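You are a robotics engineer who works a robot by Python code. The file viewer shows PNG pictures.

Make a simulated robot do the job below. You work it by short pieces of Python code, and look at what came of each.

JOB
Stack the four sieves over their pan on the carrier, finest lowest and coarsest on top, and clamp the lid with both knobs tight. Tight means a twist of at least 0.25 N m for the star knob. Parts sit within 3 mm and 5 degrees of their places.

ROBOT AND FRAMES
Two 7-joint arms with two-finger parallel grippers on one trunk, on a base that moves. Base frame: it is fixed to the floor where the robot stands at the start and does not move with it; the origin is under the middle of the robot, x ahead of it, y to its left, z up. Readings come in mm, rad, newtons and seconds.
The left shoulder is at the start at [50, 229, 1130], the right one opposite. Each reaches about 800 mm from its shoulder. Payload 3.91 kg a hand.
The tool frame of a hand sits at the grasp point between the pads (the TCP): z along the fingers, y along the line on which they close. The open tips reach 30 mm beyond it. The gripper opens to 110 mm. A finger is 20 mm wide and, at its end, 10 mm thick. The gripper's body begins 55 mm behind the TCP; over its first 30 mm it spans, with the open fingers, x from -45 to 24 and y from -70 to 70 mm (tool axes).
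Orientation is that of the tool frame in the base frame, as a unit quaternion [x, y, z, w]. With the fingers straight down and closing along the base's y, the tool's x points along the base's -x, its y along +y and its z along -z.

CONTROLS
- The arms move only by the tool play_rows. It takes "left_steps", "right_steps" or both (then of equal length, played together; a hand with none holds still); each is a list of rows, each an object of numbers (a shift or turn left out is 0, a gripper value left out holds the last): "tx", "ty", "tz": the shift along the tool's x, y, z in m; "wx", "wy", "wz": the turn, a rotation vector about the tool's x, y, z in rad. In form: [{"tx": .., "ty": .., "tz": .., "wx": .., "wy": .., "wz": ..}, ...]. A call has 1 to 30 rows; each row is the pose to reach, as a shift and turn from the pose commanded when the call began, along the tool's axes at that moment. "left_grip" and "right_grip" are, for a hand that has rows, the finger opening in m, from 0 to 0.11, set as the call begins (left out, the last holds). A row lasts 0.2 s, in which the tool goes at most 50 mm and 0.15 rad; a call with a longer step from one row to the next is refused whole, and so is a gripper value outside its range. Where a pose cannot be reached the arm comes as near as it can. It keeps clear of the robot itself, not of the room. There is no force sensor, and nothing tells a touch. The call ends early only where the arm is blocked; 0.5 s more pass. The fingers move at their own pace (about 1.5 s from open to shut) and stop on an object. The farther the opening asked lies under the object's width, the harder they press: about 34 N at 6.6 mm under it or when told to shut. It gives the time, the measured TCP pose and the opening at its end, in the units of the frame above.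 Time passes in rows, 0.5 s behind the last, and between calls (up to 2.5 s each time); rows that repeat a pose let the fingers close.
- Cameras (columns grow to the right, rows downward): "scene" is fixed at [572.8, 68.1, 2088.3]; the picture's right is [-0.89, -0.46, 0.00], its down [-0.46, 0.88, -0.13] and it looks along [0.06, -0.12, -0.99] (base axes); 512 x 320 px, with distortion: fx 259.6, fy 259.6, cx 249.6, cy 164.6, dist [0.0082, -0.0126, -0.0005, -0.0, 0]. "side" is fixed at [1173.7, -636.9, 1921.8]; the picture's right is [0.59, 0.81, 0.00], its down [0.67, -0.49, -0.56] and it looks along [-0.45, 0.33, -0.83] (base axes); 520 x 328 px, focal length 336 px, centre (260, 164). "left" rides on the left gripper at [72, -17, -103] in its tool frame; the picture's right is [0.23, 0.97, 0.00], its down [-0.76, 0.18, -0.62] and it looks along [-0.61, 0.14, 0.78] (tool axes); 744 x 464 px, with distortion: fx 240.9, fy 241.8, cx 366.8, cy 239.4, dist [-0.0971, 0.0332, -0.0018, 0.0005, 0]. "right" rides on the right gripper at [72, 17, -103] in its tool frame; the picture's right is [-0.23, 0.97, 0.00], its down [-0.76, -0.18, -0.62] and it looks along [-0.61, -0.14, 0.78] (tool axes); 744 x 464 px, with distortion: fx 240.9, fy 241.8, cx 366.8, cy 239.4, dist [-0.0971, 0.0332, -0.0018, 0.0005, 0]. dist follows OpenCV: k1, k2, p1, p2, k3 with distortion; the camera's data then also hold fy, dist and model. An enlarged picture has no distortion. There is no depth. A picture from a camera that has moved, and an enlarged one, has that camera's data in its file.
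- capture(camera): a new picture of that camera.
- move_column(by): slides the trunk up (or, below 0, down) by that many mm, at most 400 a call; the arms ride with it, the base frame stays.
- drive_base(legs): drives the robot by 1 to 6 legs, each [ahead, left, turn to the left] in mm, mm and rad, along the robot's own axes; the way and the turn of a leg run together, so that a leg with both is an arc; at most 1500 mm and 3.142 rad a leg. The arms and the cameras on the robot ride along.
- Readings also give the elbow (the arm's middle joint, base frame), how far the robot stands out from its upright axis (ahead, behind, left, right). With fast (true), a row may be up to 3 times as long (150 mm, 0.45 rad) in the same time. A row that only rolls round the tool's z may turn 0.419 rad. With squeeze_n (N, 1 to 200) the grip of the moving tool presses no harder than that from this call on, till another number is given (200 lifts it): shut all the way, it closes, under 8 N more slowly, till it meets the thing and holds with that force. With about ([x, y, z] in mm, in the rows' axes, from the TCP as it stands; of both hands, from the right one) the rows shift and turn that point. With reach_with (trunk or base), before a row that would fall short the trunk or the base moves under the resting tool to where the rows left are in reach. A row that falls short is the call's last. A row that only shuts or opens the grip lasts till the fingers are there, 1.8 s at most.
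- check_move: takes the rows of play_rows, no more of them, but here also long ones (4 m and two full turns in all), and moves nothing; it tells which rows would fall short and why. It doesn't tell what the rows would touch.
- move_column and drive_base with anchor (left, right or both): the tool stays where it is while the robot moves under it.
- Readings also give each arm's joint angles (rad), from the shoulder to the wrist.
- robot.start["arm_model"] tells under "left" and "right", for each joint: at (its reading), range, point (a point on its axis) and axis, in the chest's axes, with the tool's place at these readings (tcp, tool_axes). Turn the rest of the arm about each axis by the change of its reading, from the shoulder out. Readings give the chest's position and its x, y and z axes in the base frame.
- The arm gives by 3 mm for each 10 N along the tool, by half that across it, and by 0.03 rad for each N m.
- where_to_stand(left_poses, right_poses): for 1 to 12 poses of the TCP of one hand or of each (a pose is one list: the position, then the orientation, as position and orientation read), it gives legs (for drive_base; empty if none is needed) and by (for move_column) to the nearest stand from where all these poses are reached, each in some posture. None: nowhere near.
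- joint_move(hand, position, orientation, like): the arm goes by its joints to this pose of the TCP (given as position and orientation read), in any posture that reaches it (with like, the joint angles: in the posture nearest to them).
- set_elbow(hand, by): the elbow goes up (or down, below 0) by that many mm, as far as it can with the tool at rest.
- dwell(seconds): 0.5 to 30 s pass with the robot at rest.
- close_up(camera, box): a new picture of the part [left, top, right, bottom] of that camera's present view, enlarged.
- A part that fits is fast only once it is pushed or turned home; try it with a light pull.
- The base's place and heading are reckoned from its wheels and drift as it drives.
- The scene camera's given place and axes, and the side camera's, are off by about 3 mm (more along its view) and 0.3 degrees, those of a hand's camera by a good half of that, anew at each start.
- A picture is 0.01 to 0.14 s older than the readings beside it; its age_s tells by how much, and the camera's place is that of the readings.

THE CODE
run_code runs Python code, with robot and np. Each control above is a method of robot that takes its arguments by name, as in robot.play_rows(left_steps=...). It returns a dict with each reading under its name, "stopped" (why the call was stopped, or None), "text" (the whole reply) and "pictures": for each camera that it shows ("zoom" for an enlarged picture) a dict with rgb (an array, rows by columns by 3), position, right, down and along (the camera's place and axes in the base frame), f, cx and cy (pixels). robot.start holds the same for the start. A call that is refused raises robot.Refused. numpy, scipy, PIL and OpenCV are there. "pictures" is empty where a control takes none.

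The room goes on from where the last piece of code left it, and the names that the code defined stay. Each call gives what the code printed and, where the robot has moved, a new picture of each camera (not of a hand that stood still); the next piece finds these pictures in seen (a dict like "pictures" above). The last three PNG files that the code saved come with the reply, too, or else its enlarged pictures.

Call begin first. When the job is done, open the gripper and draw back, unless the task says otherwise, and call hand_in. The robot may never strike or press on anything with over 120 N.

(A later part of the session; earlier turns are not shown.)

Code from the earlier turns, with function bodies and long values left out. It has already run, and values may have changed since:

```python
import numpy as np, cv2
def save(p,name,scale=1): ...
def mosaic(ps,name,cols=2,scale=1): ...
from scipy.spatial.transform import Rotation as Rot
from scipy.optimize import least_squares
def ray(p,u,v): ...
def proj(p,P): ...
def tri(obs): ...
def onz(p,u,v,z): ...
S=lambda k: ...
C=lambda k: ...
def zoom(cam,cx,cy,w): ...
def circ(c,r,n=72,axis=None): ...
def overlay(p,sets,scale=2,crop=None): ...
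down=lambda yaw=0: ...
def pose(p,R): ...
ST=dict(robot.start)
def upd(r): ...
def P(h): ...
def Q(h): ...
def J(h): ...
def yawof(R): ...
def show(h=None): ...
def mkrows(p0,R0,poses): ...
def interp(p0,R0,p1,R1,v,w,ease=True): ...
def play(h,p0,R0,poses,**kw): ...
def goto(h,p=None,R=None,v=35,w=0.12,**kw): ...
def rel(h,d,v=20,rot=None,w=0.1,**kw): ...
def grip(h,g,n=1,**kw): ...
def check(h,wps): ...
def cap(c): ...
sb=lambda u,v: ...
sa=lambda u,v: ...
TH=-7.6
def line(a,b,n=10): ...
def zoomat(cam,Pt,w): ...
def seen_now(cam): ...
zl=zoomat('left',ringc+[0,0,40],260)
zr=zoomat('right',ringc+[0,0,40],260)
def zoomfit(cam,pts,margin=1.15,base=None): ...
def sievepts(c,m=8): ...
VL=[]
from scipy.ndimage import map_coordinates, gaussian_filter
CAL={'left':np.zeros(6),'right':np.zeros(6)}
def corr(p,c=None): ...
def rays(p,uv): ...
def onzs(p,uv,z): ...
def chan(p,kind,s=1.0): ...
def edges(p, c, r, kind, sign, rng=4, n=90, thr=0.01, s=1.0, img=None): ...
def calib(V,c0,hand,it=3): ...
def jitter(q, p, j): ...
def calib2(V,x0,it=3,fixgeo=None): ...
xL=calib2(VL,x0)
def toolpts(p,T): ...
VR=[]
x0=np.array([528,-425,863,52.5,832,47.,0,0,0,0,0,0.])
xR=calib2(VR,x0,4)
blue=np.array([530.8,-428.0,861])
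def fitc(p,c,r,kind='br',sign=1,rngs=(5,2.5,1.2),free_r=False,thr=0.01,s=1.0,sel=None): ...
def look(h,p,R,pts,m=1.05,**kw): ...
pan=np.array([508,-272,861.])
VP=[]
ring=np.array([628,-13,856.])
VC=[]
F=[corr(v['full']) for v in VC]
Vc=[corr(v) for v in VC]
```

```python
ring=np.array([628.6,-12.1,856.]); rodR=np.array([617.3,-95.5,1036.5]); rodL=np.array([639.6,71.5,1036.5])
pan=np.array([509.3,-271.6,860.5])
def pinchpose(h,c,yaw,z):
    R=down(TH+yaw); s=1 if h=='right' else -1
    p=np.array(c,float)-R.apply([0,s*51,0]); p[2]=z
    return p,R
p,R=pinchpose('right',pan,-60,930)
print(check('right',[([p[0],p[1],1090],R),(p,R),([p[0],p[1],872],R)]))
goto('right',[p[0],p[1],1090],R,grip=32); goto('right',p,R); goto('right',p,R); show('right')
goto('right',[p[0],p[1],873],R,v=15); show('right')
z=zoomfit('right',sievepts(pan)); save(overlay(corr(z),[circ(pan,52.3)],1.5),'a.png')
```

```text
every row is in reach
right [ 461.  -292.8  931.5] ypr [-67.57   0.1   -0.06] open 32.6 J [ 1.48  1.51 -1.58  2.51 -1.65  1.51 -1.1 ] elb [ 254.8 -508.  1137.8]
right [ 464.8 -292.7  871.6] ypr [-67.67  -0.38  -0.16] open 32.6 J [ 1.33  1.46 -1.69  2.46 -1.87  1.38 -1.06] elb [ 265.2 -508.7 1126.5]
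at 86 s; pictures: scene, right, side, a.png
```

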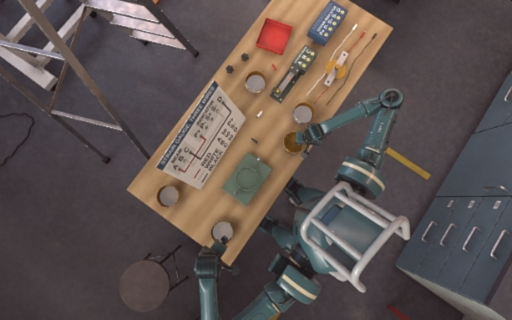

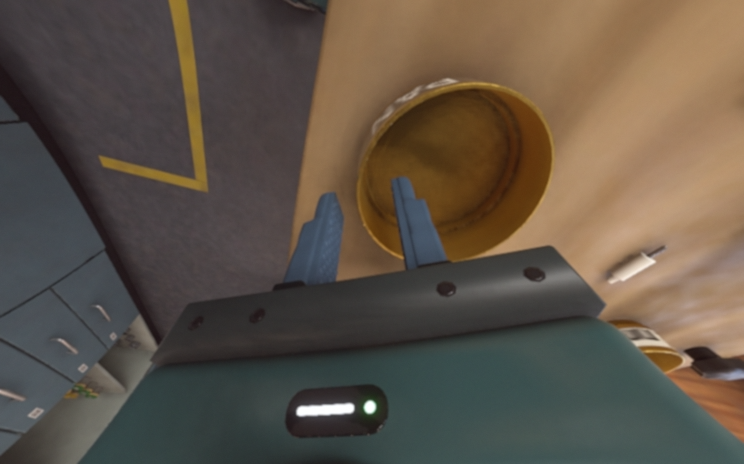

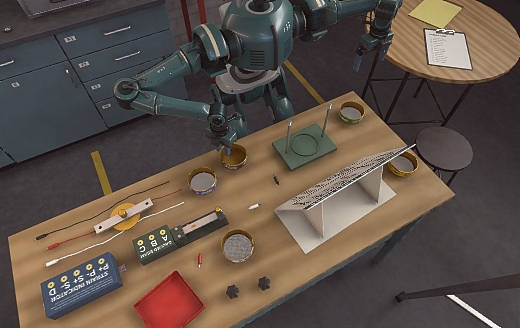

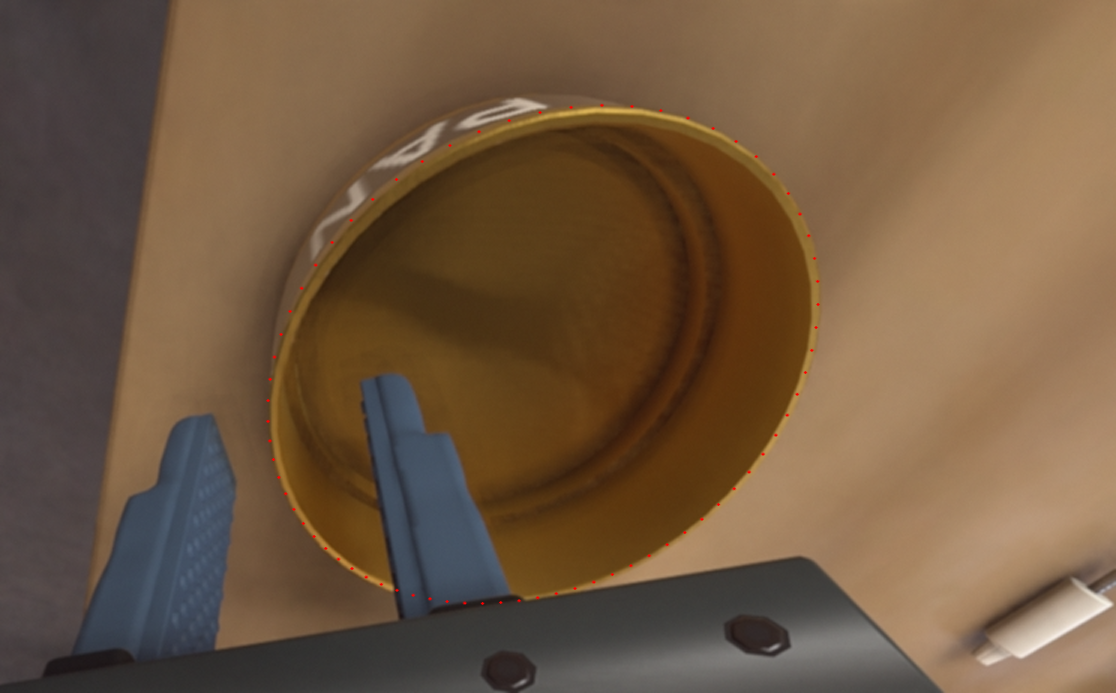

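```python
p,R=pinchpose('right',pan,-60,872.5)
goto('right',p,R,v=10); show('right')
print(grip('right',0,1)); show('right')
G0=zoomfit('right',sievepts(pan)); print(fitc(G0,pan,52.2,sel=lambda X:(X-pan[:2])@R.apply([0,1,0])[:2]>-10))
Pgrip=(P('right'),Q('right'))
rel('right',[5,0,30],v=10); show('right')
G1=zoomfit('right',sievepts(pan+[5,0,30])+[0,0,30])
def inhand(v,h='right',zt=11.5,r=52.2):
    # fit the rim of the held part in the tool frame
    q=corr(v); Ri=v['R'].inv(); t=dict(q)
    t['position']=Ri.apply(q['position']-v['tcp'])
    for k in('right','down','along'): t[k]=Ri.apply(q[k])
    return t
mosaic([overlay(corr(G0),[circ(pan,52.3)],1),overlay(inhand(G1),[circ([0,51,12],52.3)],1)],'a.png')
```

```text
right [ 460.  -290.8  874.2] ypr [-67.67   0.03  -0.16] open 32.6 J [ 1.33  1.46 -1.68  2.47 -1.86  1.38 -1.06] elb [ 266.2 -510.8 1125.1]
2.7
right [ 460.1 -290.7  874.2] ypr [-67.57   0.1   -0.06] open 2.7 J [ 1.33  1.46 -1.68  2.47 -1.86  1.38 -1.06] elb [ 266.2 -510.8 1125.1]
[ 506.89 -270.35   52.2     0.23   66.  ]
right [ 464.8 -290.5  902.9] ypr [-67.67   0.25  -0.03] open 2.7 J [ 1.39  1.48 -1.61  2.48 -1.75  1.45 -1.08] elb [ 260.2 -512.5 1133.5]
at 89 s; pictures: scene, right, side, a.png
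```

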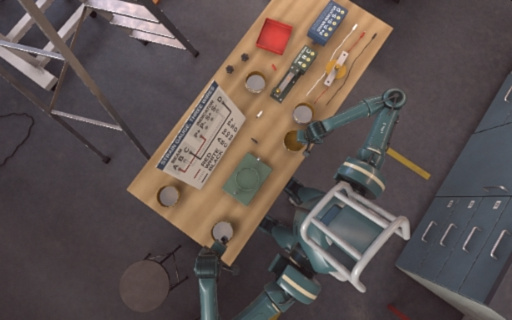

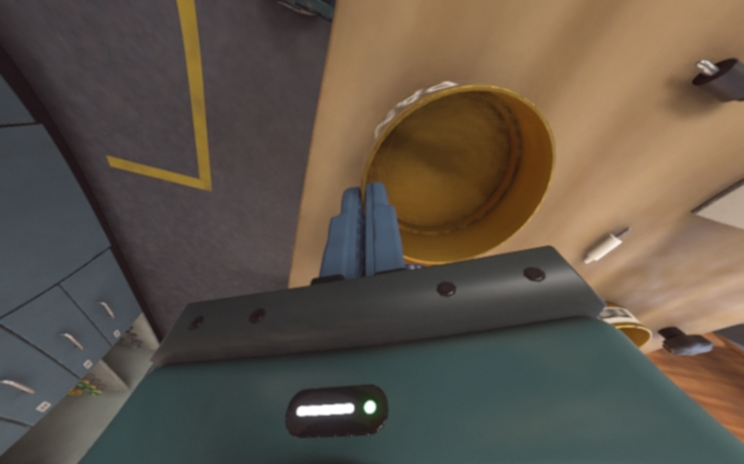

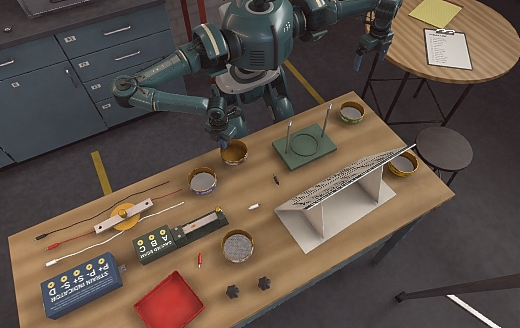

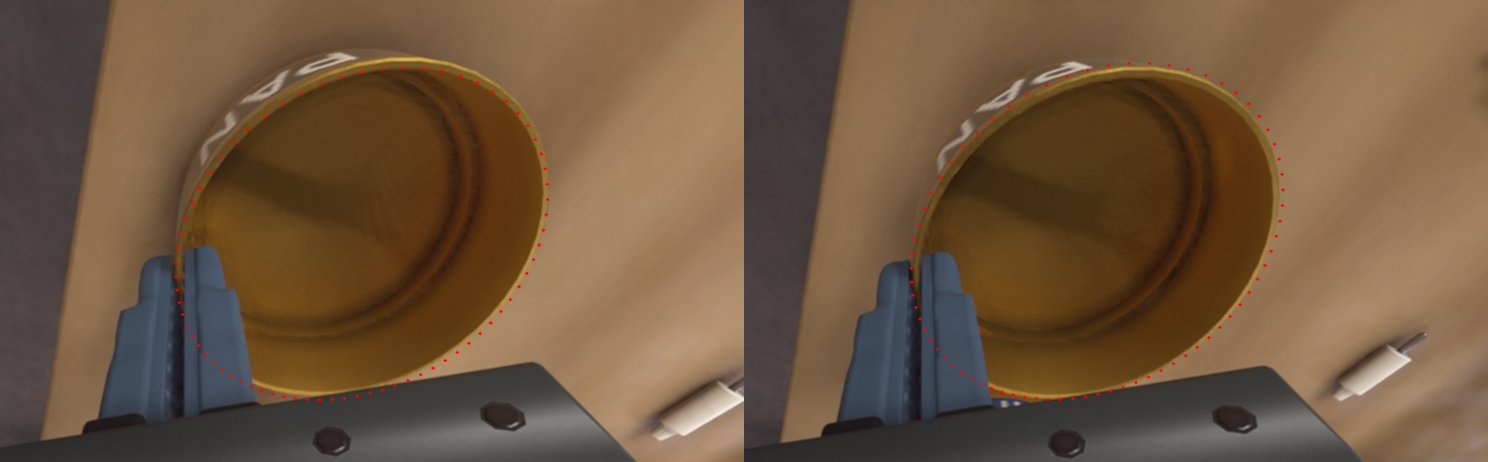

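```python
def circ3(c,r,tilt,ang):
    Rt=Rot.from_rotvec([tilt[0],tilt[1],0])
    return np.array(c)+Rt.apply(np.stack([r*np.cos(ang),r*np.sin(ang),0*ang],1))
def fit3(q,c,r,tilt=(0,0),kind='br',sign=1,rngs=(4,2,1),outer_only=True,prior=(5,5,5,.1,.1),thr=0.01,okf=None,free_r=False):
    # circle of known radius in any frame (q is a corrected camera in that frame)
    x0=np.array([*c,*tilt,r],float); x=x0.copy(); I=chan(q,kind)
    for rng in rngs:
        E=[]; rs=np.linspace(-rng,rng,61)+x[5]; Rt=Rot.from_rotvec([x[3],x[4],0])
        cp=Rt.inv().apply(q['position']-x[:3])
        for a in np.linspace(0,2*np.pi,180,endpoint=False):
            d=np.array([np.cos(a),np.sin(a),0])
            if outer_only and cp@d>x[5]-4: continue
            Pn=x[:3]+Rt.apply(rs[:,None]*d)
            if okf is not None and not okf(Pn[30]): continue
            uv=proj(q,Pn)
            if uv.min()<1 or uv[:,0].max()>I.shape[1]-2 or uv[:,1].max()>I.shape[0]-2: continue
            v=map_coordinates(I,[uv[:,1],uv[:,0]],order=1)
            g=sign*np.gradient(gaussian_filter(v,1.0))/np.linalg.norm(np.gradient(uv,axis=0),axis=1); i=np.argmax(g)
            if g[i]>thr and 1<i<59: E.append(uv[i])
        E=np.array(E); D=rays(q,E)
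        def f(x):
            n=Rot.from_rotvec([x[3],x[4],0]).apply([0,0,1.])
            X=q['position']+D*(((x[:3]-q['position'])@n)/(D@n))[:,None]
            return np.concatenate([np.linalg.norm(X-x[:3],axis=1)-x[5],0.3*(x[:5]-x0[:5])/np.array(prior),[(x[5]-r)*(0.1 if free_r else 300)]])
        so=least_squares(f,x,loss='cauchy',f_scale=0.25,x_scale=[1,1,1,.02,.02,1]); x=so.x
    return x,np.median(abs(f(x))),E
def held(h,c0=None,r=52.2,**kw):
    s=1 if h=='right' else -1
    c0=[0,s*51,13] if c0 is None else c0
    v=zoomfit(h,P(h)+Q(h).apply(circ(c0,62)),1.02); q=inhand(v)
    x,m,E=fit3(q,c0,r,okf=lambda X:(s*X[1]>22 or X[0]>18) and X[0]>-35,**kw)
    print('held centre',x[:3],'tilt deg',np.degrees(x[3:5]),'res',round(m,2),len(E))
    im=overlay(q,[circ3(x[:3],x[5],x[3:5],np.linspace(0,6.28,60))],1)
    return x,v,im
x,m,E=fit3(inhand(G0),[0,51,13],52.2,okf=lambda X:(X[1]>22 or X[0]>18) and X[0]>-35); print('on table',x[:3],np.degrees(x[3:5]),m)
goto('right',[480,-285,1000],down(TH-60)); goto('right',[500,-250,1115],down(TH-65))
p,R=pinchpose('right',ring,-75,1115); goto('right',p,R); show('right'); print(p)
upd(robot.dwell(seconds=1)); show('right')
x,v,im=held('right'); save(im,'a.png',1.5)
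```

```text
on table [-0.21 51.13 13.37] [0.12 1.66] 0.040378889587127986
right [ 575.3  -18.5 1113. ] ypr [-82.46   0.01  -0.16] open 2.7 J [ 1.91  0.3  -1.4   1.84 -1.18  1.74 -0.23] elb [ 528.8 -310.8 1244.8]
[ 578.02  -18.67 1115.  ]
right [ 575.3  -18.9 1113.1] ypr [-82.46   0.09  -0.08] open 2.7 J [ 1.9   0.3  -1.4   1.84 -1.18  1.74 -0.23] elb [ 528.4 -311.9 1241.7]
held centre [ 2.29 49.81 13.36] tilt deg [-0.34 -0.  ] res 0.06 54
at 95 s; pictures: scene, right, side, a.png
```

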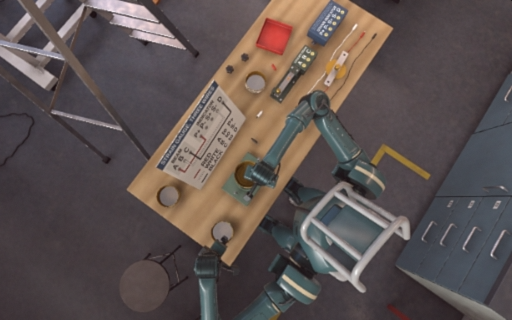

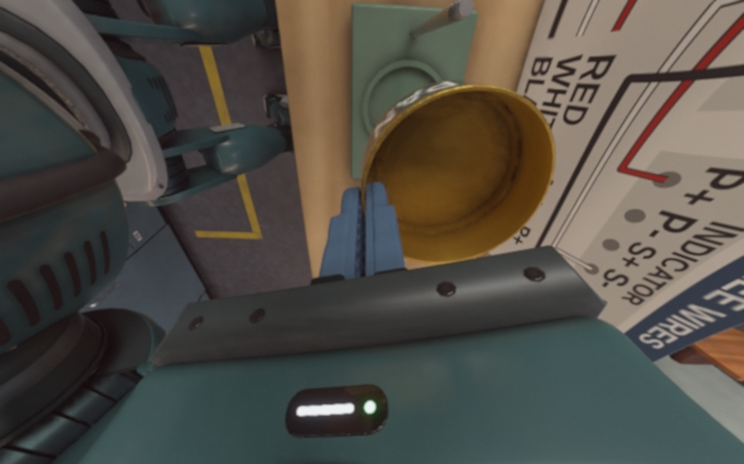

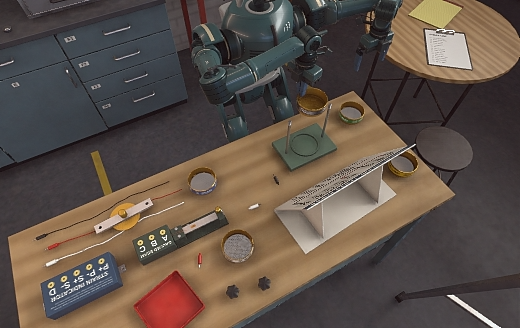

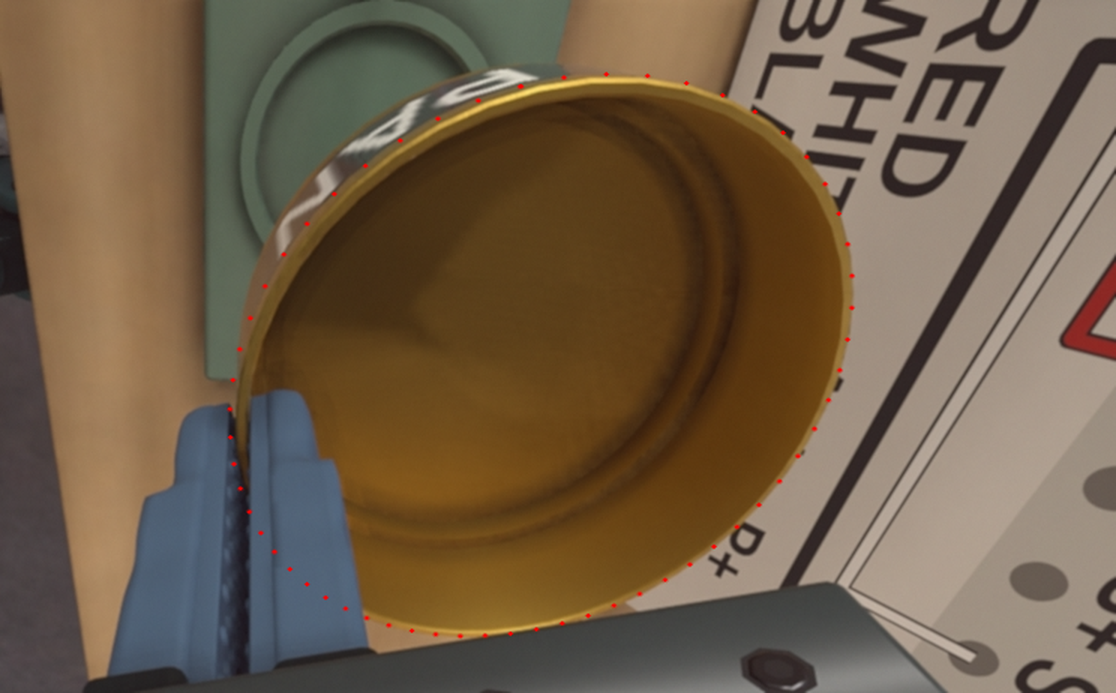

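```python
def free_of_hand(h,X,op=3.):
    # is tool-frame point X seen past the fingers and the gripper body?
    cam=np.array([72,17 if h=='right' else -17,-103.]); X=np.array(X,float)
    T=cam+np.linspace(0.02,1,120)[:,None]*(X-cam)
    ay=abs(T[:,1])
    fing=(abs(T[:,0])<12.5)&(T[:,2]<32)&(T[:,2]>-60)&(ay>op/2-3)&(ay<op/2+np.where(T[:,2]<6,19,13))
    body=(T[:,0]<21)&(T[:,2]<-53)&(ay<66)
    return not (fing.any() or body.any())
def held(h,c0=None,r=52.2,v=None,**kw):
    s=1 if h=='right' else -1
    c0=[0,s*51,13] if c0 is None else c0
    if v is None: v=zoomfit(h,P(h)+Q(h).apply(circ(c0,62)),1.02)
    q=inhand(v)
    x,m,E=fit3(q,c0,r,okf=lambda X:free_of_hand(h,X),**kw)
    print('held centre',x[:3],'tilt deg',np.degrees(x[3:5]),'r',round(x[5],2),'res',round(m,2),len(E))
    im=overlay(q,[circ3(x[:3],x[5],x[3:5],np.linspace(0,6.28,60))],1)
    for u,w in E: im[int(round(w)),int(round(u))]=(0,255,0)
    return x,v,im
held('right',v=G0); held('right',v=G1); x,v,im0=held('right',v=v)
p,R=pinchpose('right',ring,-75,1030); goto('right',p,R,v=20); show('right')
p,R=pinchpose('right',ring,-75,935); goto('right',p,R,v=20); show('right')
x,v,im=held('right')
w=zoomfit('right',circ(ring,70)); 
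zs=zoomat('side',ring+[0,0,30],86); zc=zoomat('scene',ring+[0,0,30],86)
mosaic([im0,im,overlay(corr(w),[circ(ring,57.5)],1),zs],'a.png')
```

```text
held centre [-0.4  51.49 13.85] tilt deg [0.12 1.46] r 52.2 res 0.05 67
held centre [-1.1  48.06 11.16] tilt deg [0.01 2.3 ] r 52.2 res 0.05 62
held centre [ 2.26 50.04 13.41] tilt deg [-0.01 -0.33] r 52.2 res 0.08 80
right [ 578.   -18.1 1030. ] ypr [-82.46   0.09  -0.08] open 2.7 J [ 1.78  0.32 -1.52  1.94 -1.34  1.61 -0.21] elb [ 535.3 -316.  1205.1]
right [577.9 -19.5 936.4] ypr [-82.46   0.09  -0.08] open 2.7 J [ 1.63  0.32 -1.68  1.97 -1.55  1.47 -0.18] elb [ 542.6 -314.5 1156.2]
held centre [-0.26 55.44 15.28] tilt deg [ 5.06 -1.76] r 52.2 res 0.14 75
at 98 s; pictures: scene, right, side, a.png
```

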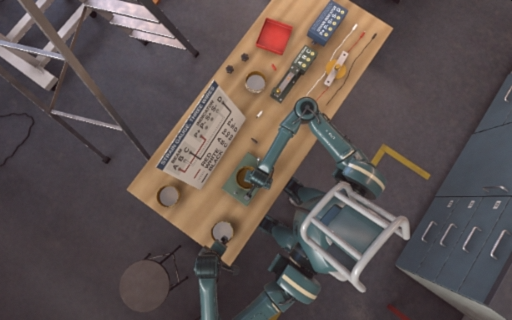

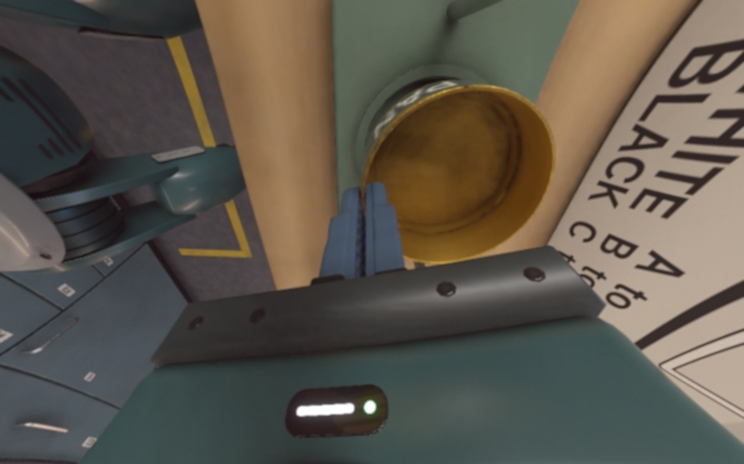

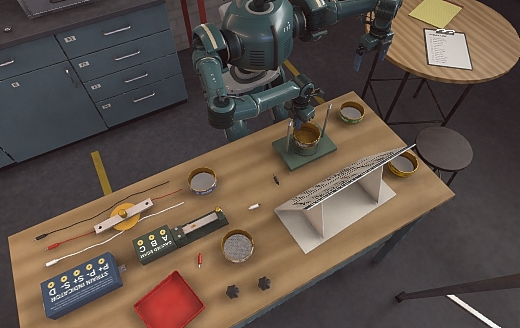

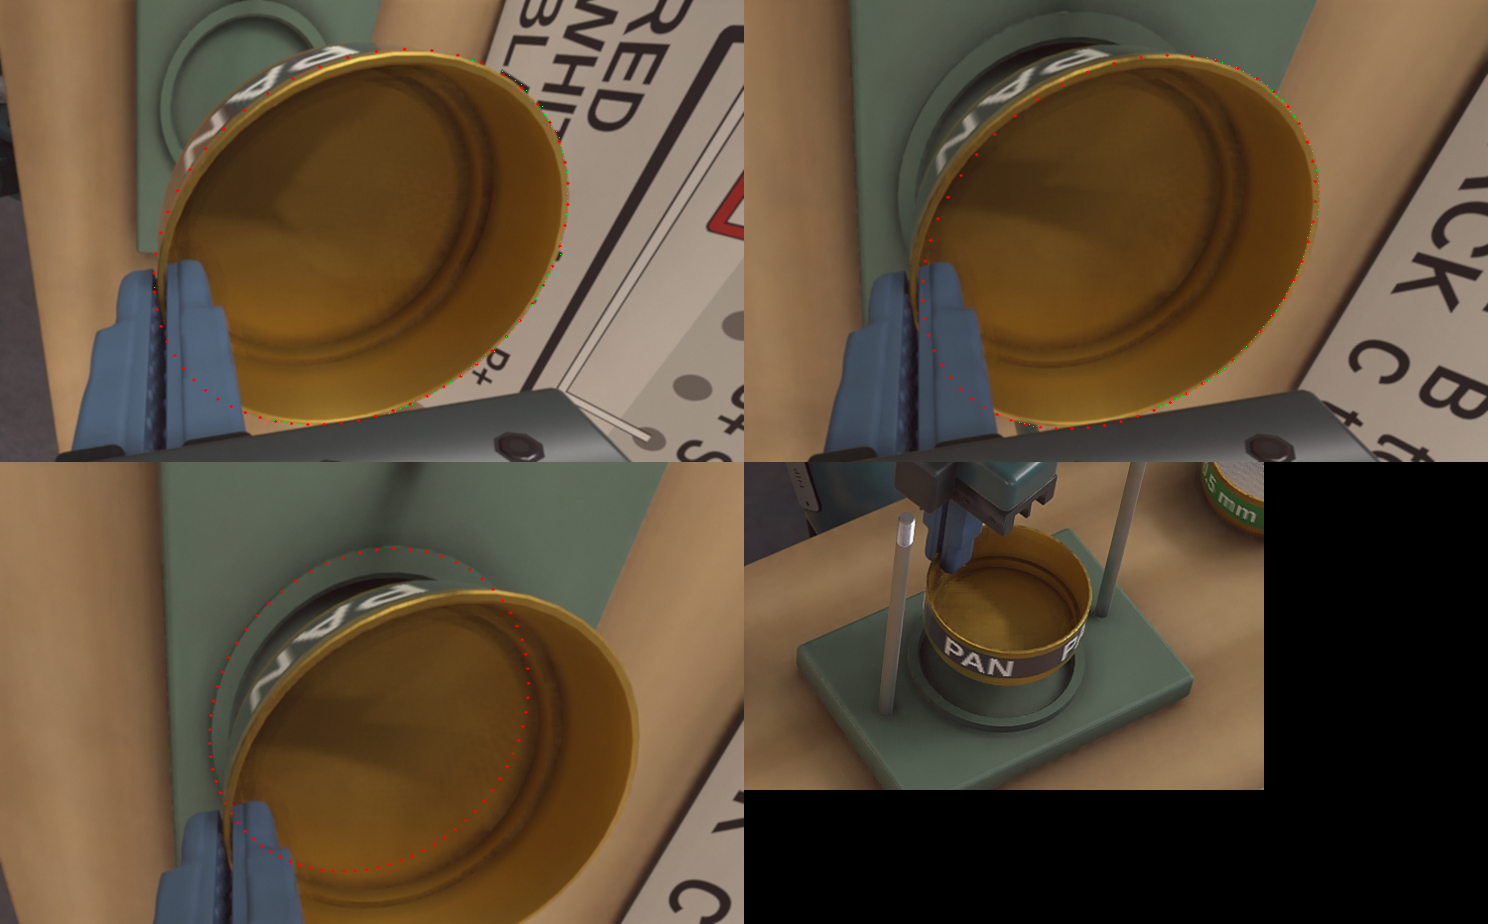

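```python
def mount(h,V):
    ps=[];Ms=[]
    for v in V:
        Ri=v['R'].inv(); ps.append(Ri.apply(v['position']-v['tcp'])); Ms.append(Ri*Rot.from_matrix(np.stack([v['right'],v['down'],v['along']],1)))
    print(h,np.mean(ps,0),np.std(ps,0)); return np.mean(ps,0),Rot.concatenate(Ms).mean()
MNT={'left':mount('left',VL),'right':mount('right',VR+VP+VC)}
def inhand(v,h=None):
    h=v['hand']; t=dict(v); t['position']=MNT[h][0]; t['right'],t['down'],t['along']=MNT[h][1].as_matrix().T
    return corr(t)
def toolframe(v):
    h=v['hand']; R=Rot.from_matrix(np.stack([v['right'],v['down'],v['along']],1))*MNT[h][1].inv()
    return v['position']-R.apply(MNT[h][0]),R
def fitN(q,c,sets,tilt=(0,0),rngs=(3,1.5,0.8),prior=(5,5,5,.05,.05),okf=None,n=180):
    # sets: (radius, dz, channel, sign, side, thr); side: 'far','near' or 'all'; q may be a list of cameras
    qs=q if isinstance(q,list) else [q]
    x0=np.array([*c,*tilt],float); x=x0.copy(); IM=[{k:chan(q,k) for k in {s[2] for s in sets}} for q in qs]
    for rng in rngs:
        EE=[]; Rt=Rot.from_rotvec([x[3],x[4],0]); M=Rt.as_matrix()
        for q,Is in zip(qs,IM):
          cp=M.T@(q['position']-x[:3])
          for r,dz,kind,sign,side,thr in sets:
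            I=Is[kind]; E=[]; rs=np.linspace(-rng,rng,61)+r
            for a in np.linspace(0,2*np.pi,n,endpoint=False):
                d=np.array([np.cos(a),np.sin(a),0])
                if side=='far' and cp@d>r-4: continue
                if side=='near' and cp@d<r-4: continue
                Pn=x[:3]+(rs[:,None]*d+[0,0,dz])@M.T
                if okf is not None and not okf(Pn[30]): continue
                uv=proj(q,Pn)
                if uv.min()<1 or uv[:,0].max()>I.shape[1]-2 or uv[:,1].max()>I.shape[0]-2: continue
                v=map_coordinates(I,[uv[:,1],uv[:,0]],order=1)
                g=np.gradient(gaussian_filter(v,1.0))/np.linalg.norm(np.gradient(uv,axis=0),axis=1); g=g*sign if sign else abs(g); i=np.argmax(g)
                if g[i]>thr and 1<i<59: E.append(uv[i])
            if E: EE.append((q,np.array(E),rays(q,np.array(E)),r,dz))
        def f(x,sep=False):
            nn=Rot.from_rotvec([x[3],x[4],0]).apply([0,0,1.]); o=[]
            for q,E,D,r,dz in EE:
                cc=x[:3]+nn*dz; X=q['position']+D*(((cc-q['position'])@nn)/(D@nn))[:,None]
                o.append(np.linalg.norm(X-cc,axis=1)-r)
            if sep: return o
            d=np.concatenate(o); d=np.sign(d)*np.sqrt(0.25**2*np.log1p((d/0.25)**2))
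            return np.concatenate([d,0.5*(x-x0)/np.array(prior)])
        x=least_squares(f,x,x_scale=[1,1,1,.02,.02]).x
    return x,[(len(o),round(float(np.median(o)),2),round(float(np.median(abs(o))),2)) for o in f(x,True)],EE
def draw(q,x,EE,rs,scale=1):
    im=overlay(q,[circ3(x[:3]+Rot.from_rotvec([x[3],x[4],0]).apply([0,0,dz]),r,x[3:5],np.linspace(0,6.28,60)) for r,dz in rs],scale)
    for q_,E,_,_,_ in EE:
        if q_ is q:
            for u,w in E: im[int(round((w+.5)*scale-.5)),int(round((u+.5)*scale-.5))]=(0,255,0)
    return im
RIM=[(52.2,0,'br',1,'far',0.01),(50.2,0,'log',1,'near',0.01)]
def held(h,c0=None,v=None,sets=RIM,**kw):
    s=1 if h=='right' else -1
    c0=[0,s*51,13] if c0 is None else c0
    if v is None: v=zoomfit(h,P(h)+Q(h).apply(circ(c0,62)),1.02)
    q=inhand(v)
    x,m,EE=fitN(q,c0,sets,okf=lambda X:free_of_hand(h,X),**kw)
    print('held centre',x[:3],'tilt deg',np.degrees(x[3:5]),m)
    return x,v,draw(q,x,EE,[(52.2,0),(50.2,0)])
_,_,i0=held('right',v=G0); held('right',v=G1); x,v,i1=held('right',v=v)
qw=corr(w); tp,tR=toolframe(w); hc=tp+tR.apply(x[:3]); print('held centre world',hc)
def not_behind(q,c,r,h=36):
    def ok(X):
        for z in np.linspace(c[2]-h+7,c[2],4):
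            Y=X+(q['position']-X)*(z-X[2])/(q['position'][2]-X[2])
            if z>X[2] and np.linalg.norm(Y[:2]-c[:2])<r: return False
        return True
    return ok
nb=not_behind(qw,hc,54.5)
xr,m,EE=fitN(qw,ring,[(57.5,0,'log',-1,'all',0.004),(50.2,0,'log',1,'all',0.004)],prior=(5,5,.05,.0005,.0005),okf=lambda X:nb(X) and free_of_hand('right',tR.inv().apply(X-tp)))
print('ring seen',xr[:3],m)
mosaic([i0,i1,draw(qw,xr,EE,[(57.5,0)])],'a.png')
```

```text
left [  72.83  -16.42 -104.29] [0.92 0.77 0.8 ]
right [  72.39   17.61 -102.44] [1.17 1.01 1.13]
held centre [-0.17 51.24 14.46] tilt deg [ 1.38 -0.57] [(70, -0.02, 0.18), (51, 0.01, 0.09)]
held centre [-0.22 51.24 14.48] tilt deg [ 1.87 -0.44] [(70, -0.03, 0.18), (51, 0.02, 0.08)]
held centre [ 0.81 52.32 15.23] tilt deg [ 2.63 -2.88] [(75, -0.01, 0.18), (47, 0.05, 0.18)]
held centre world [630.22 -10.89 921.65]
ring seen [629.35 -11.55 856.  ] [(65, -0.06, 0.11), (28, 0.71, 0.71)]
at 98 s; pictures: a.png
```

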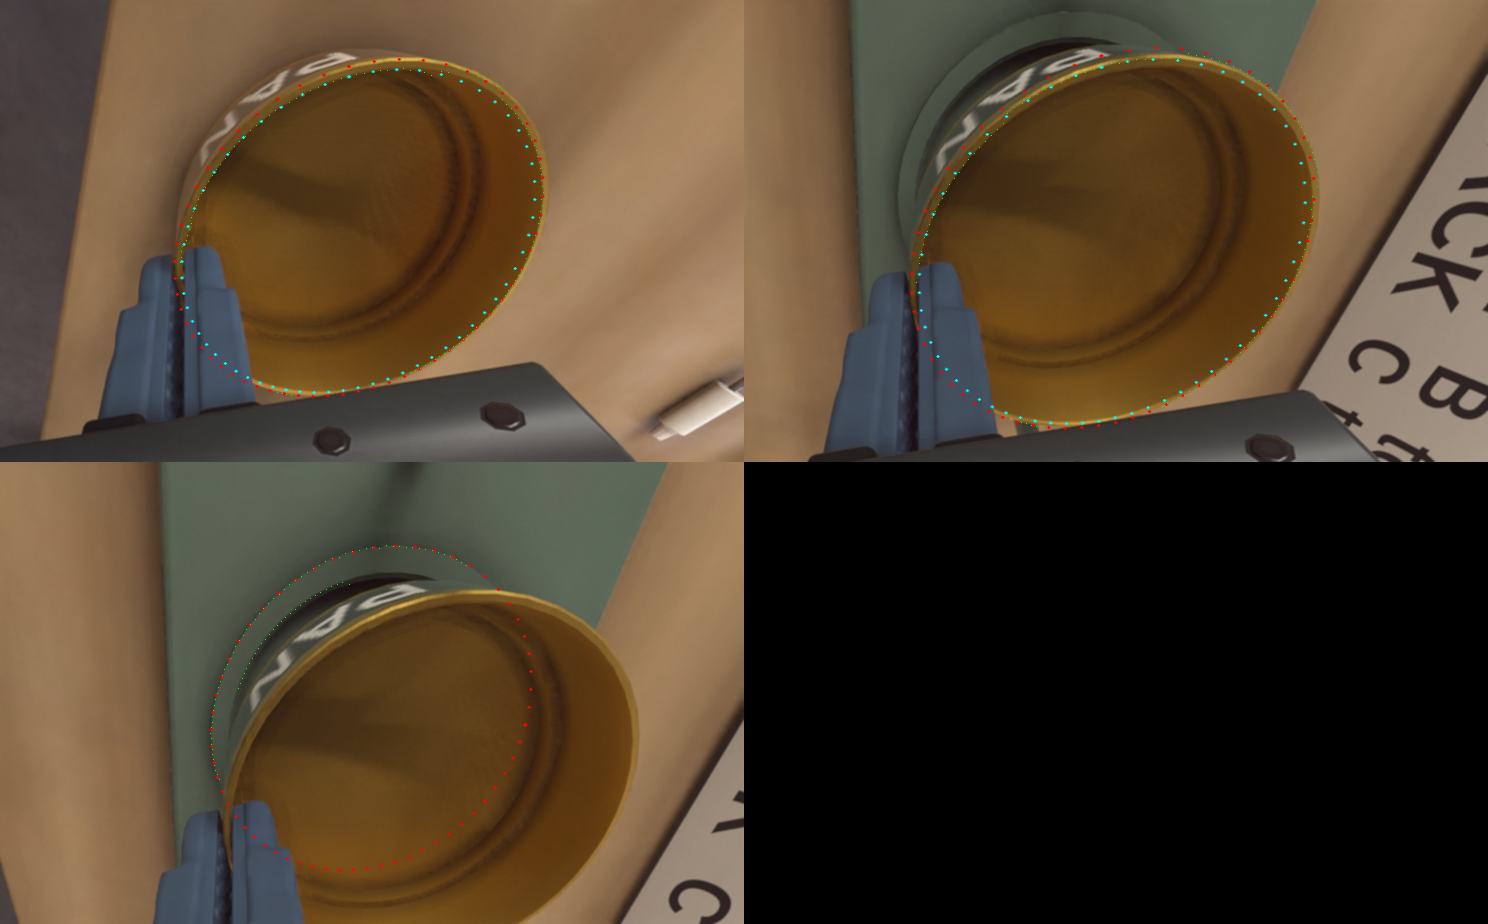

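```python
_chan=chan
def chan(p,kind,s=1.0):
    if kind in('rb','gb'):
        im=np.stack([gaussian_filter(p['rgb'][...,i].astype(float),s) for i in range(3)],-1)
        return ((im[...,0]+im[...,1])/2-im[...,2])/100 if kind=='rb' else (im[...,1]-im[...,2])/100
    return _chan(p,kind,s)
MNT={'left':(np.array([72.3,-16.8,-103.3]),MNT['left'][1]),'right':(np.array([72.3,17.1,-102.9]),MNT['right'][1])}
RIM=[(52.2,0,'rb',-1,'far',0.01),(50.2,0,'log',1,'near',0.01)]
_,_,i0=held('right',v=G0); held('right',v=G1); x,v,i1=held('right',v=v)
mosaic([i0,i1],'a.png',1,1.6)
# commanded-pose filter
CMD={}
def reset(h): CMD[h]=dict(p=P(h),R=Q(h),vp=0.8**2,vr=0.003**2)
def fuse(h,p,R):
    c=CMD[h]; e=p-c['p']
    if np.linalg.norm(e)>4.5: print('  big gap between aim and reading',e); return
    k=c['vp']/(c['vp']+0.8**2); c['p']=c['p']+k*e; c['vp']*=1-k
    k=c['vr']/(c['vr']+0.003**2); c['R']=Rot.from_rotvec(k*(R*c['R'].inv()).as_rotvec())*c['R']; c['vr']*=1-k
def path(h,poses,contact=False,**kw):
    c=CMD[h]; p0,R0=c['p'],c['R']
    r=play(h,p0,R0,list(poses),**kw)
    p,R=poses[-1]; d=np.linalg.norm(p-p0); a=(R*R0.inv()).magnitude()
    if r.get('stopped'): reset(h); return r
    c['p']=np.array(p,float); c['R']=R; c['vp']+=(0.003*d)**2+(0.3*a)**2+0.1**2; c['vr']+=(0.002*a)**2+(d*5e-6)**2
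    if not contact: fuse(h,P(h),Q(h))
    return r
def goto(h,p=None,R=None,v=35,w=0.12,**kw):
    c=CMD[h]; p=c['p'] if p is None else p; R=c['R'] if R is None else R
    return path(h,interp(c['p'],c['R'],p,R,v,w),**kw)
def rel(h,d,v=20,rot=None,w=0.1,**kw):
    c=CMD[h]; R=c['R'] if rot is None else Rot.from_rotvec(rot)*c['R']
    return goto(h,c['p']+np.array(d,float),R,v,w,**kw)
def sh(h): print(h,'aim',CMD[h]['p'],'read-aim',P(h)-CMD[h]['p'],'ypr',yawof(CMD[h]['R']),'drot',np.degrees((Q(h)*CMD[h]['R'].inv()).as_rotvec()),'open',ST[h+'_opening'])
reset('left'); reset('right'); fuse('right',*toolframe(w)); sh('right')
```

```text
held centre [-0.44 50.94 14.77] tilt deg [ 0.85 -0.86] [(70, 0.0, 0.17), (51, 0.02, 0.09)]
held centre [-0.42 50.87 14.54] tilt deg [ 1.47 -0.58] [(67, -0.04, 0.14), (51, 0.01, 0.08)]
held centre [-0.01 51.06 13.35] tilt deg [ 1.22 -0.13] [(69, 0.01, 0.11), (50, -0.0, 0.08)]
right aim [578.45 -18.98 936.47] read-aim [-0.55 -0.52 -0.07] ypr [-82.42   0.04  -0.1 ] drot [ 0.05 -0.02 -0.03] open 2.7
at 98 s; pictures: a.png
```

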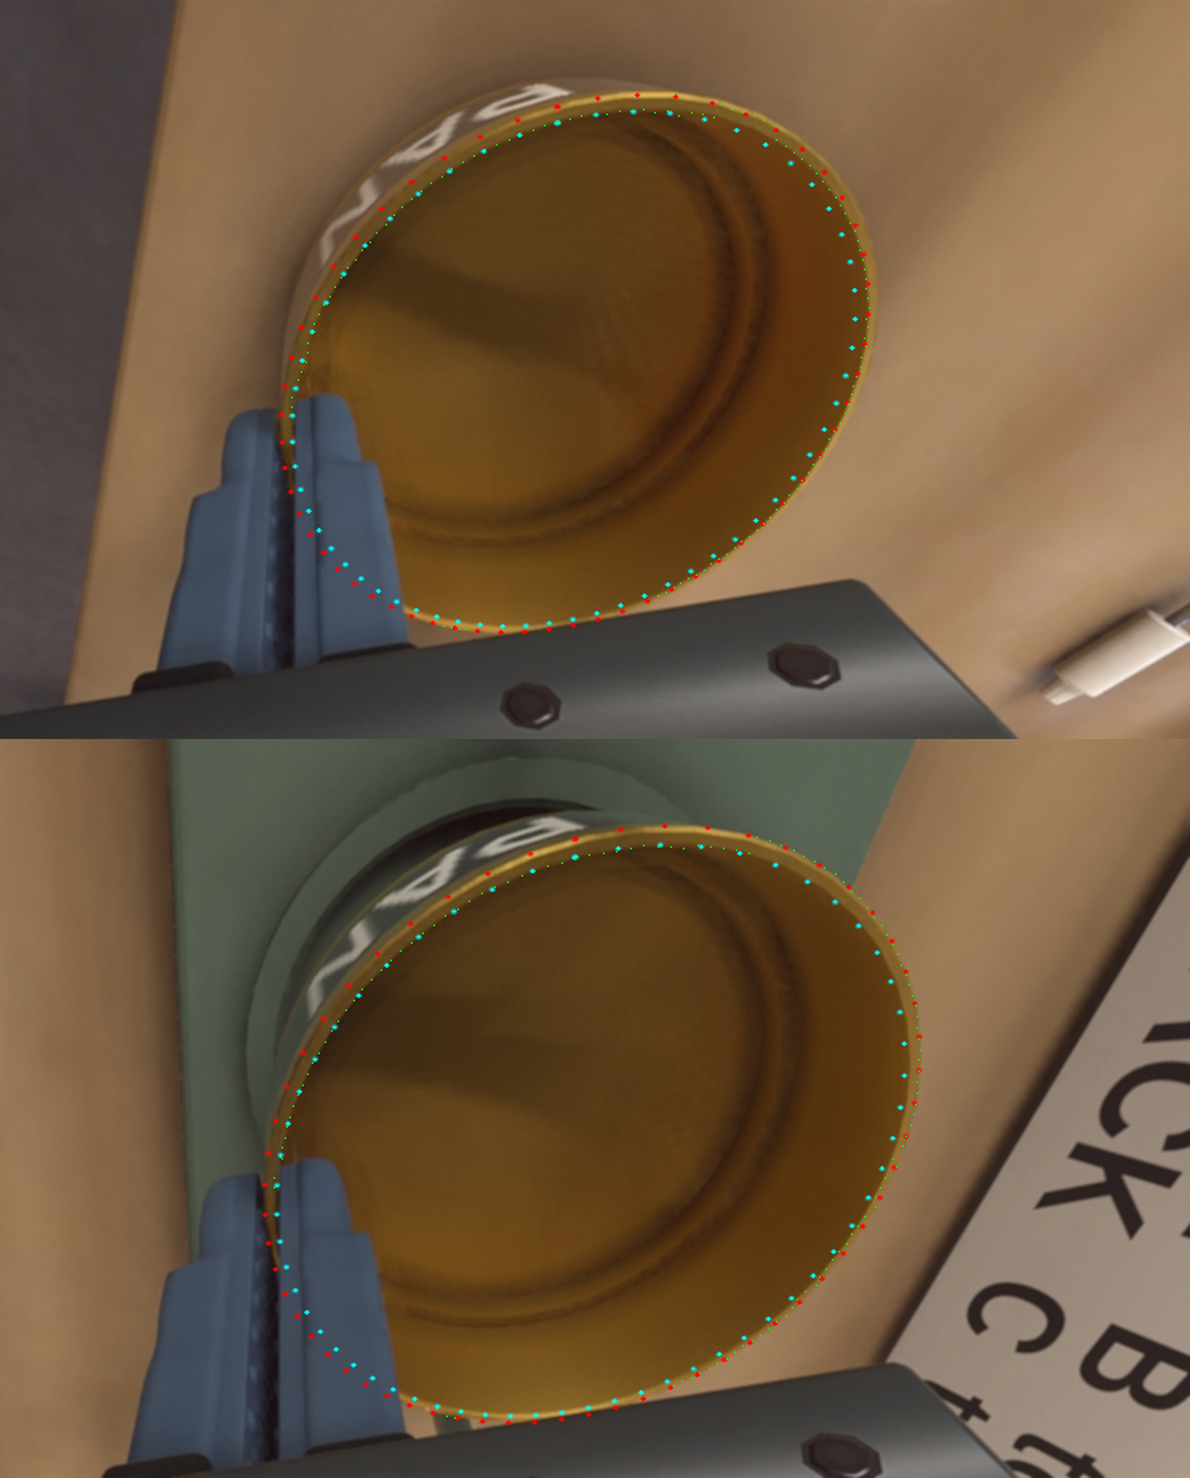

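```python
def ringseen(h,hc_tool,ring0,sets=None):
    w=zoomfit(h,circ(ring0,70)); qw=corr(w); tp,tR=toolframe(w); hc=tp+tR.apply(hc_tool)
    nb=not_behind(qw,hc,54.5)
    sets=sets or [(57.5,0,'log',-1,'all',0.004)]
    xr,m,EE=fitN(qw,ring0,sets,prior=(3,3,.05,.0005,.0005),okf=lambda X:nb(X) and free_of_hand(h,tR.inv().apply(X-tp)))
    sk=tp+tR.apply(np.array(hc_tool)+[0,-0.4*np.sign(hc_tool[1]),35])
    print('target seen',xr[:3],m,'skirt',sk,'err',xr[:2]-sk[:2],'cam-aim',tp-CMD[h]['p'])
    return xr[:2]-sk[:2],draw(qw,xr,EE,[(sets[0][0],0)])
hc=np.array([0,51.05,13.4])
e,_=ringseen('right',hc,ring)
rel('right',[e[0],e[1],-22],v=8); sh('right')
e,i1=ringseen('right',hc,ring)
zs=zoomat('side',ring+[0,0,20],86)
mosaic([i1,cv2.resize(zs['rgb'][60:280,100:440],None,fx=2.1,fy=2.1,interpolation=cv2.INTER_CUBIC)],'a.png')
```

```text
target seen [629.36 -11.64 856.  ] [(66, -0.02, 0.09)] skirt [629.09 -11.77 888.03] err [0.27 0.13] cam-aim [0.55 0.52 0.07]
right aim [578.95 -18.66 914.17] read-aim [ 0.45  0.36 -0.57] ypr [-82.44   0.06  -0.09] drot [ 0.03 -0.01 -0.02] open 2.7
target seen [628.17 -11.88 856.  ] [(64, -0.02, 0.17)] skirt [629.64 -11.85 864.59] err [-1.48 -0.03] cam-aim [ 0.57  0.09 -1.1 ]
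at 99 s; pictures: scene, right, side, a.png
```

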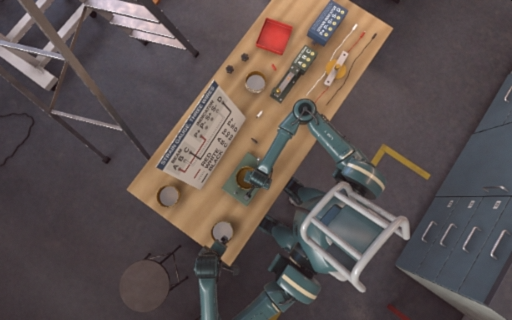

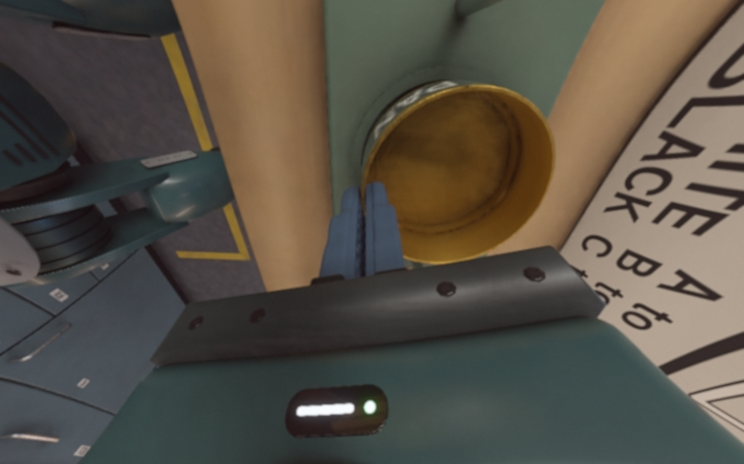

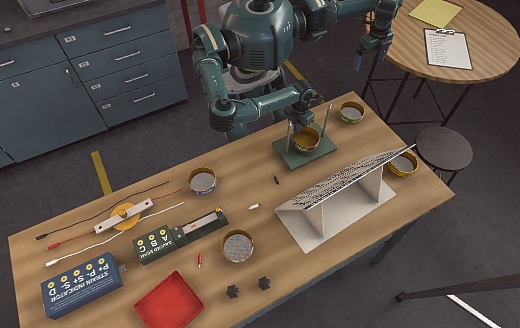

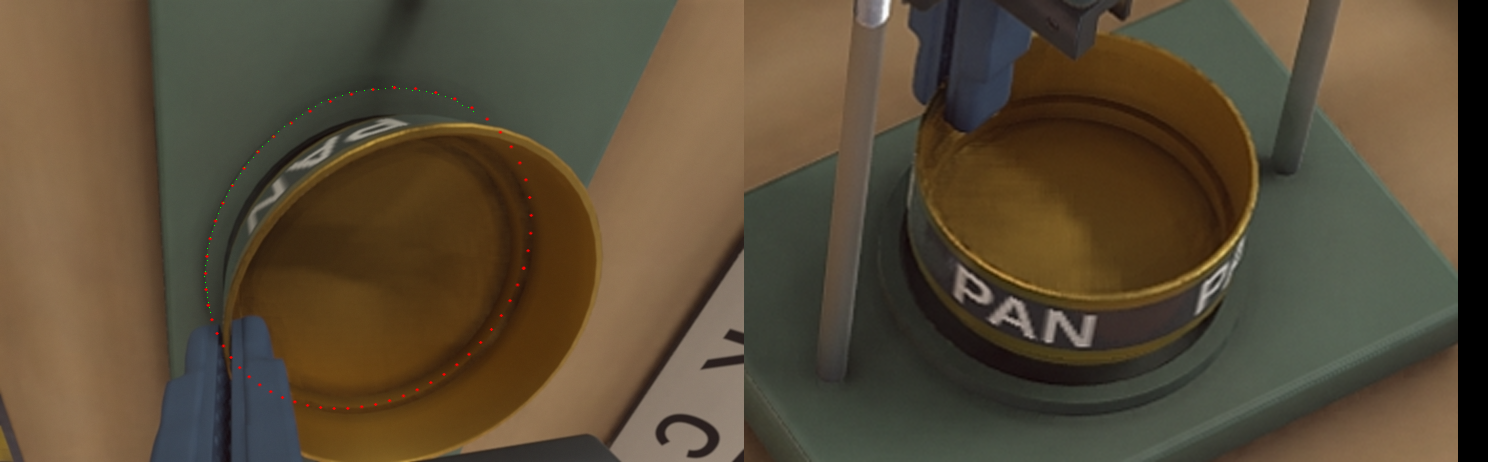

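```python
def camaim(v,p=None,R=None):
    h=v['hand']; t=inhand(v); p=CMD[h]['p'] if p is None else p; R=CMD[h]['R'] if R is None else R
    t['position']=p+R.apply(t['position'])
    for k in('right','down','along'): t[k]=R.apply(t[k])
    return t
def ringseen(h,hc_tool,ring0,sets=None,fz=True):
    w=zoomfit(h,circ(ring0,70))
    if fz: fuse(h,*toolframe(w))
    qw=camaim(w); tp,tR=CMD[h]['p'],CMD[h]['R']; hc=tp+tR.apply(hc_tool)
    nb=not_behind(qw,hc,54)
    sets=sets or [(57.5,0,'log',-1,'all',0.004)]
    xr,m,EE=fitN(qw,ring0,sets,prior=(3,3,.05,.0005,.0005),okf=lambda X:nb(X) and free_of_hand(h,tR.inv().apply(X-tp)))
    sk=tp+tR.apply(np.array(hc_tool)+[0,-0.4*np.sign(hc_tool[1]),35])
    print('target seen',xr[:3],m,'skirt',sk,'err',xr[:2]-sk[:2])
    return xr[:2]-sk[:2],draw(qw,xr,EE,[(sets[0][0],0)])
e,i1=ringseen('right',hc,ring)
def sidecrop(c,half=(170,110),s=2.1,cam='side'):
    z=zoomat(cam,c,86); u,v=proj(z,c)[0].astype(int); u=np.clip(u,half[0],z['rgb'].shape[1]-half[0]); v=np.clip(v,half[1],z['rgb'].shape[0]-half[1])
    return cv2.resize(z['rgb'][v-half[1]:v+half[1],u-half[0]:u+half[0]],None,fx=s,fy=s,interpolation=cv2.INTER_CUBIC)
ims=[]
for dz,de in((-8,e),(-4,[0,0]),(-3,[0,0])):
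    rel('right',[de[0],de[1],dz],v=4,contact=True); sh('right'); held('right'); ims.append(sidecrop(ring+[0,0,15]))
mosaic(ims,'a.png')
```

```text
target seen [627.73 -12.11 856.  ] [(64, -0.02, 0.12)] skirt [629.22 -11.93 865.41] err [-1.49 -0.18]
right aim [577.61 -18.81 905.89] read-aim [ 0.59 -0.49  0.21] ypr [-82.43   0.05  -0.09] drot [ 0.03 -0.01 -0.03] open 2.7
held centre [ 0.79 51.87 14.48] tilt deg [ 3.06 -3.1 ] [(74, -0.03, 0.26), (47, 0.04, 0.18)]
right aim [577.61 -18.81 901.89] read-aim [-0.11 -0.39 -0.69] ypr [-82.43   0.05  -0.09] drot [ 0.03 -0.01 -0.03] open 2.7
held centre [ 0.98 51.56 13.21] tilt deg [ 3.89 -2.55] [(69, -0.07, 0.26), (48, 0.06, 0.22)]
right aim [577.61 -18.81 898.89] read-aim [-0.71  1.31 -0.29] ypr [-82.43   0.05  -0.09] drot [ 0.12 -0.09 -0.03] open 2.7
held centre [ 0.64 52.12 14.93] tilt deg [ 2.86 -3.52] [(75, -0.03, 0.26), (45, 0.03, 0.21)]
at 101 s; pictures: scene, right, side, a.png
```

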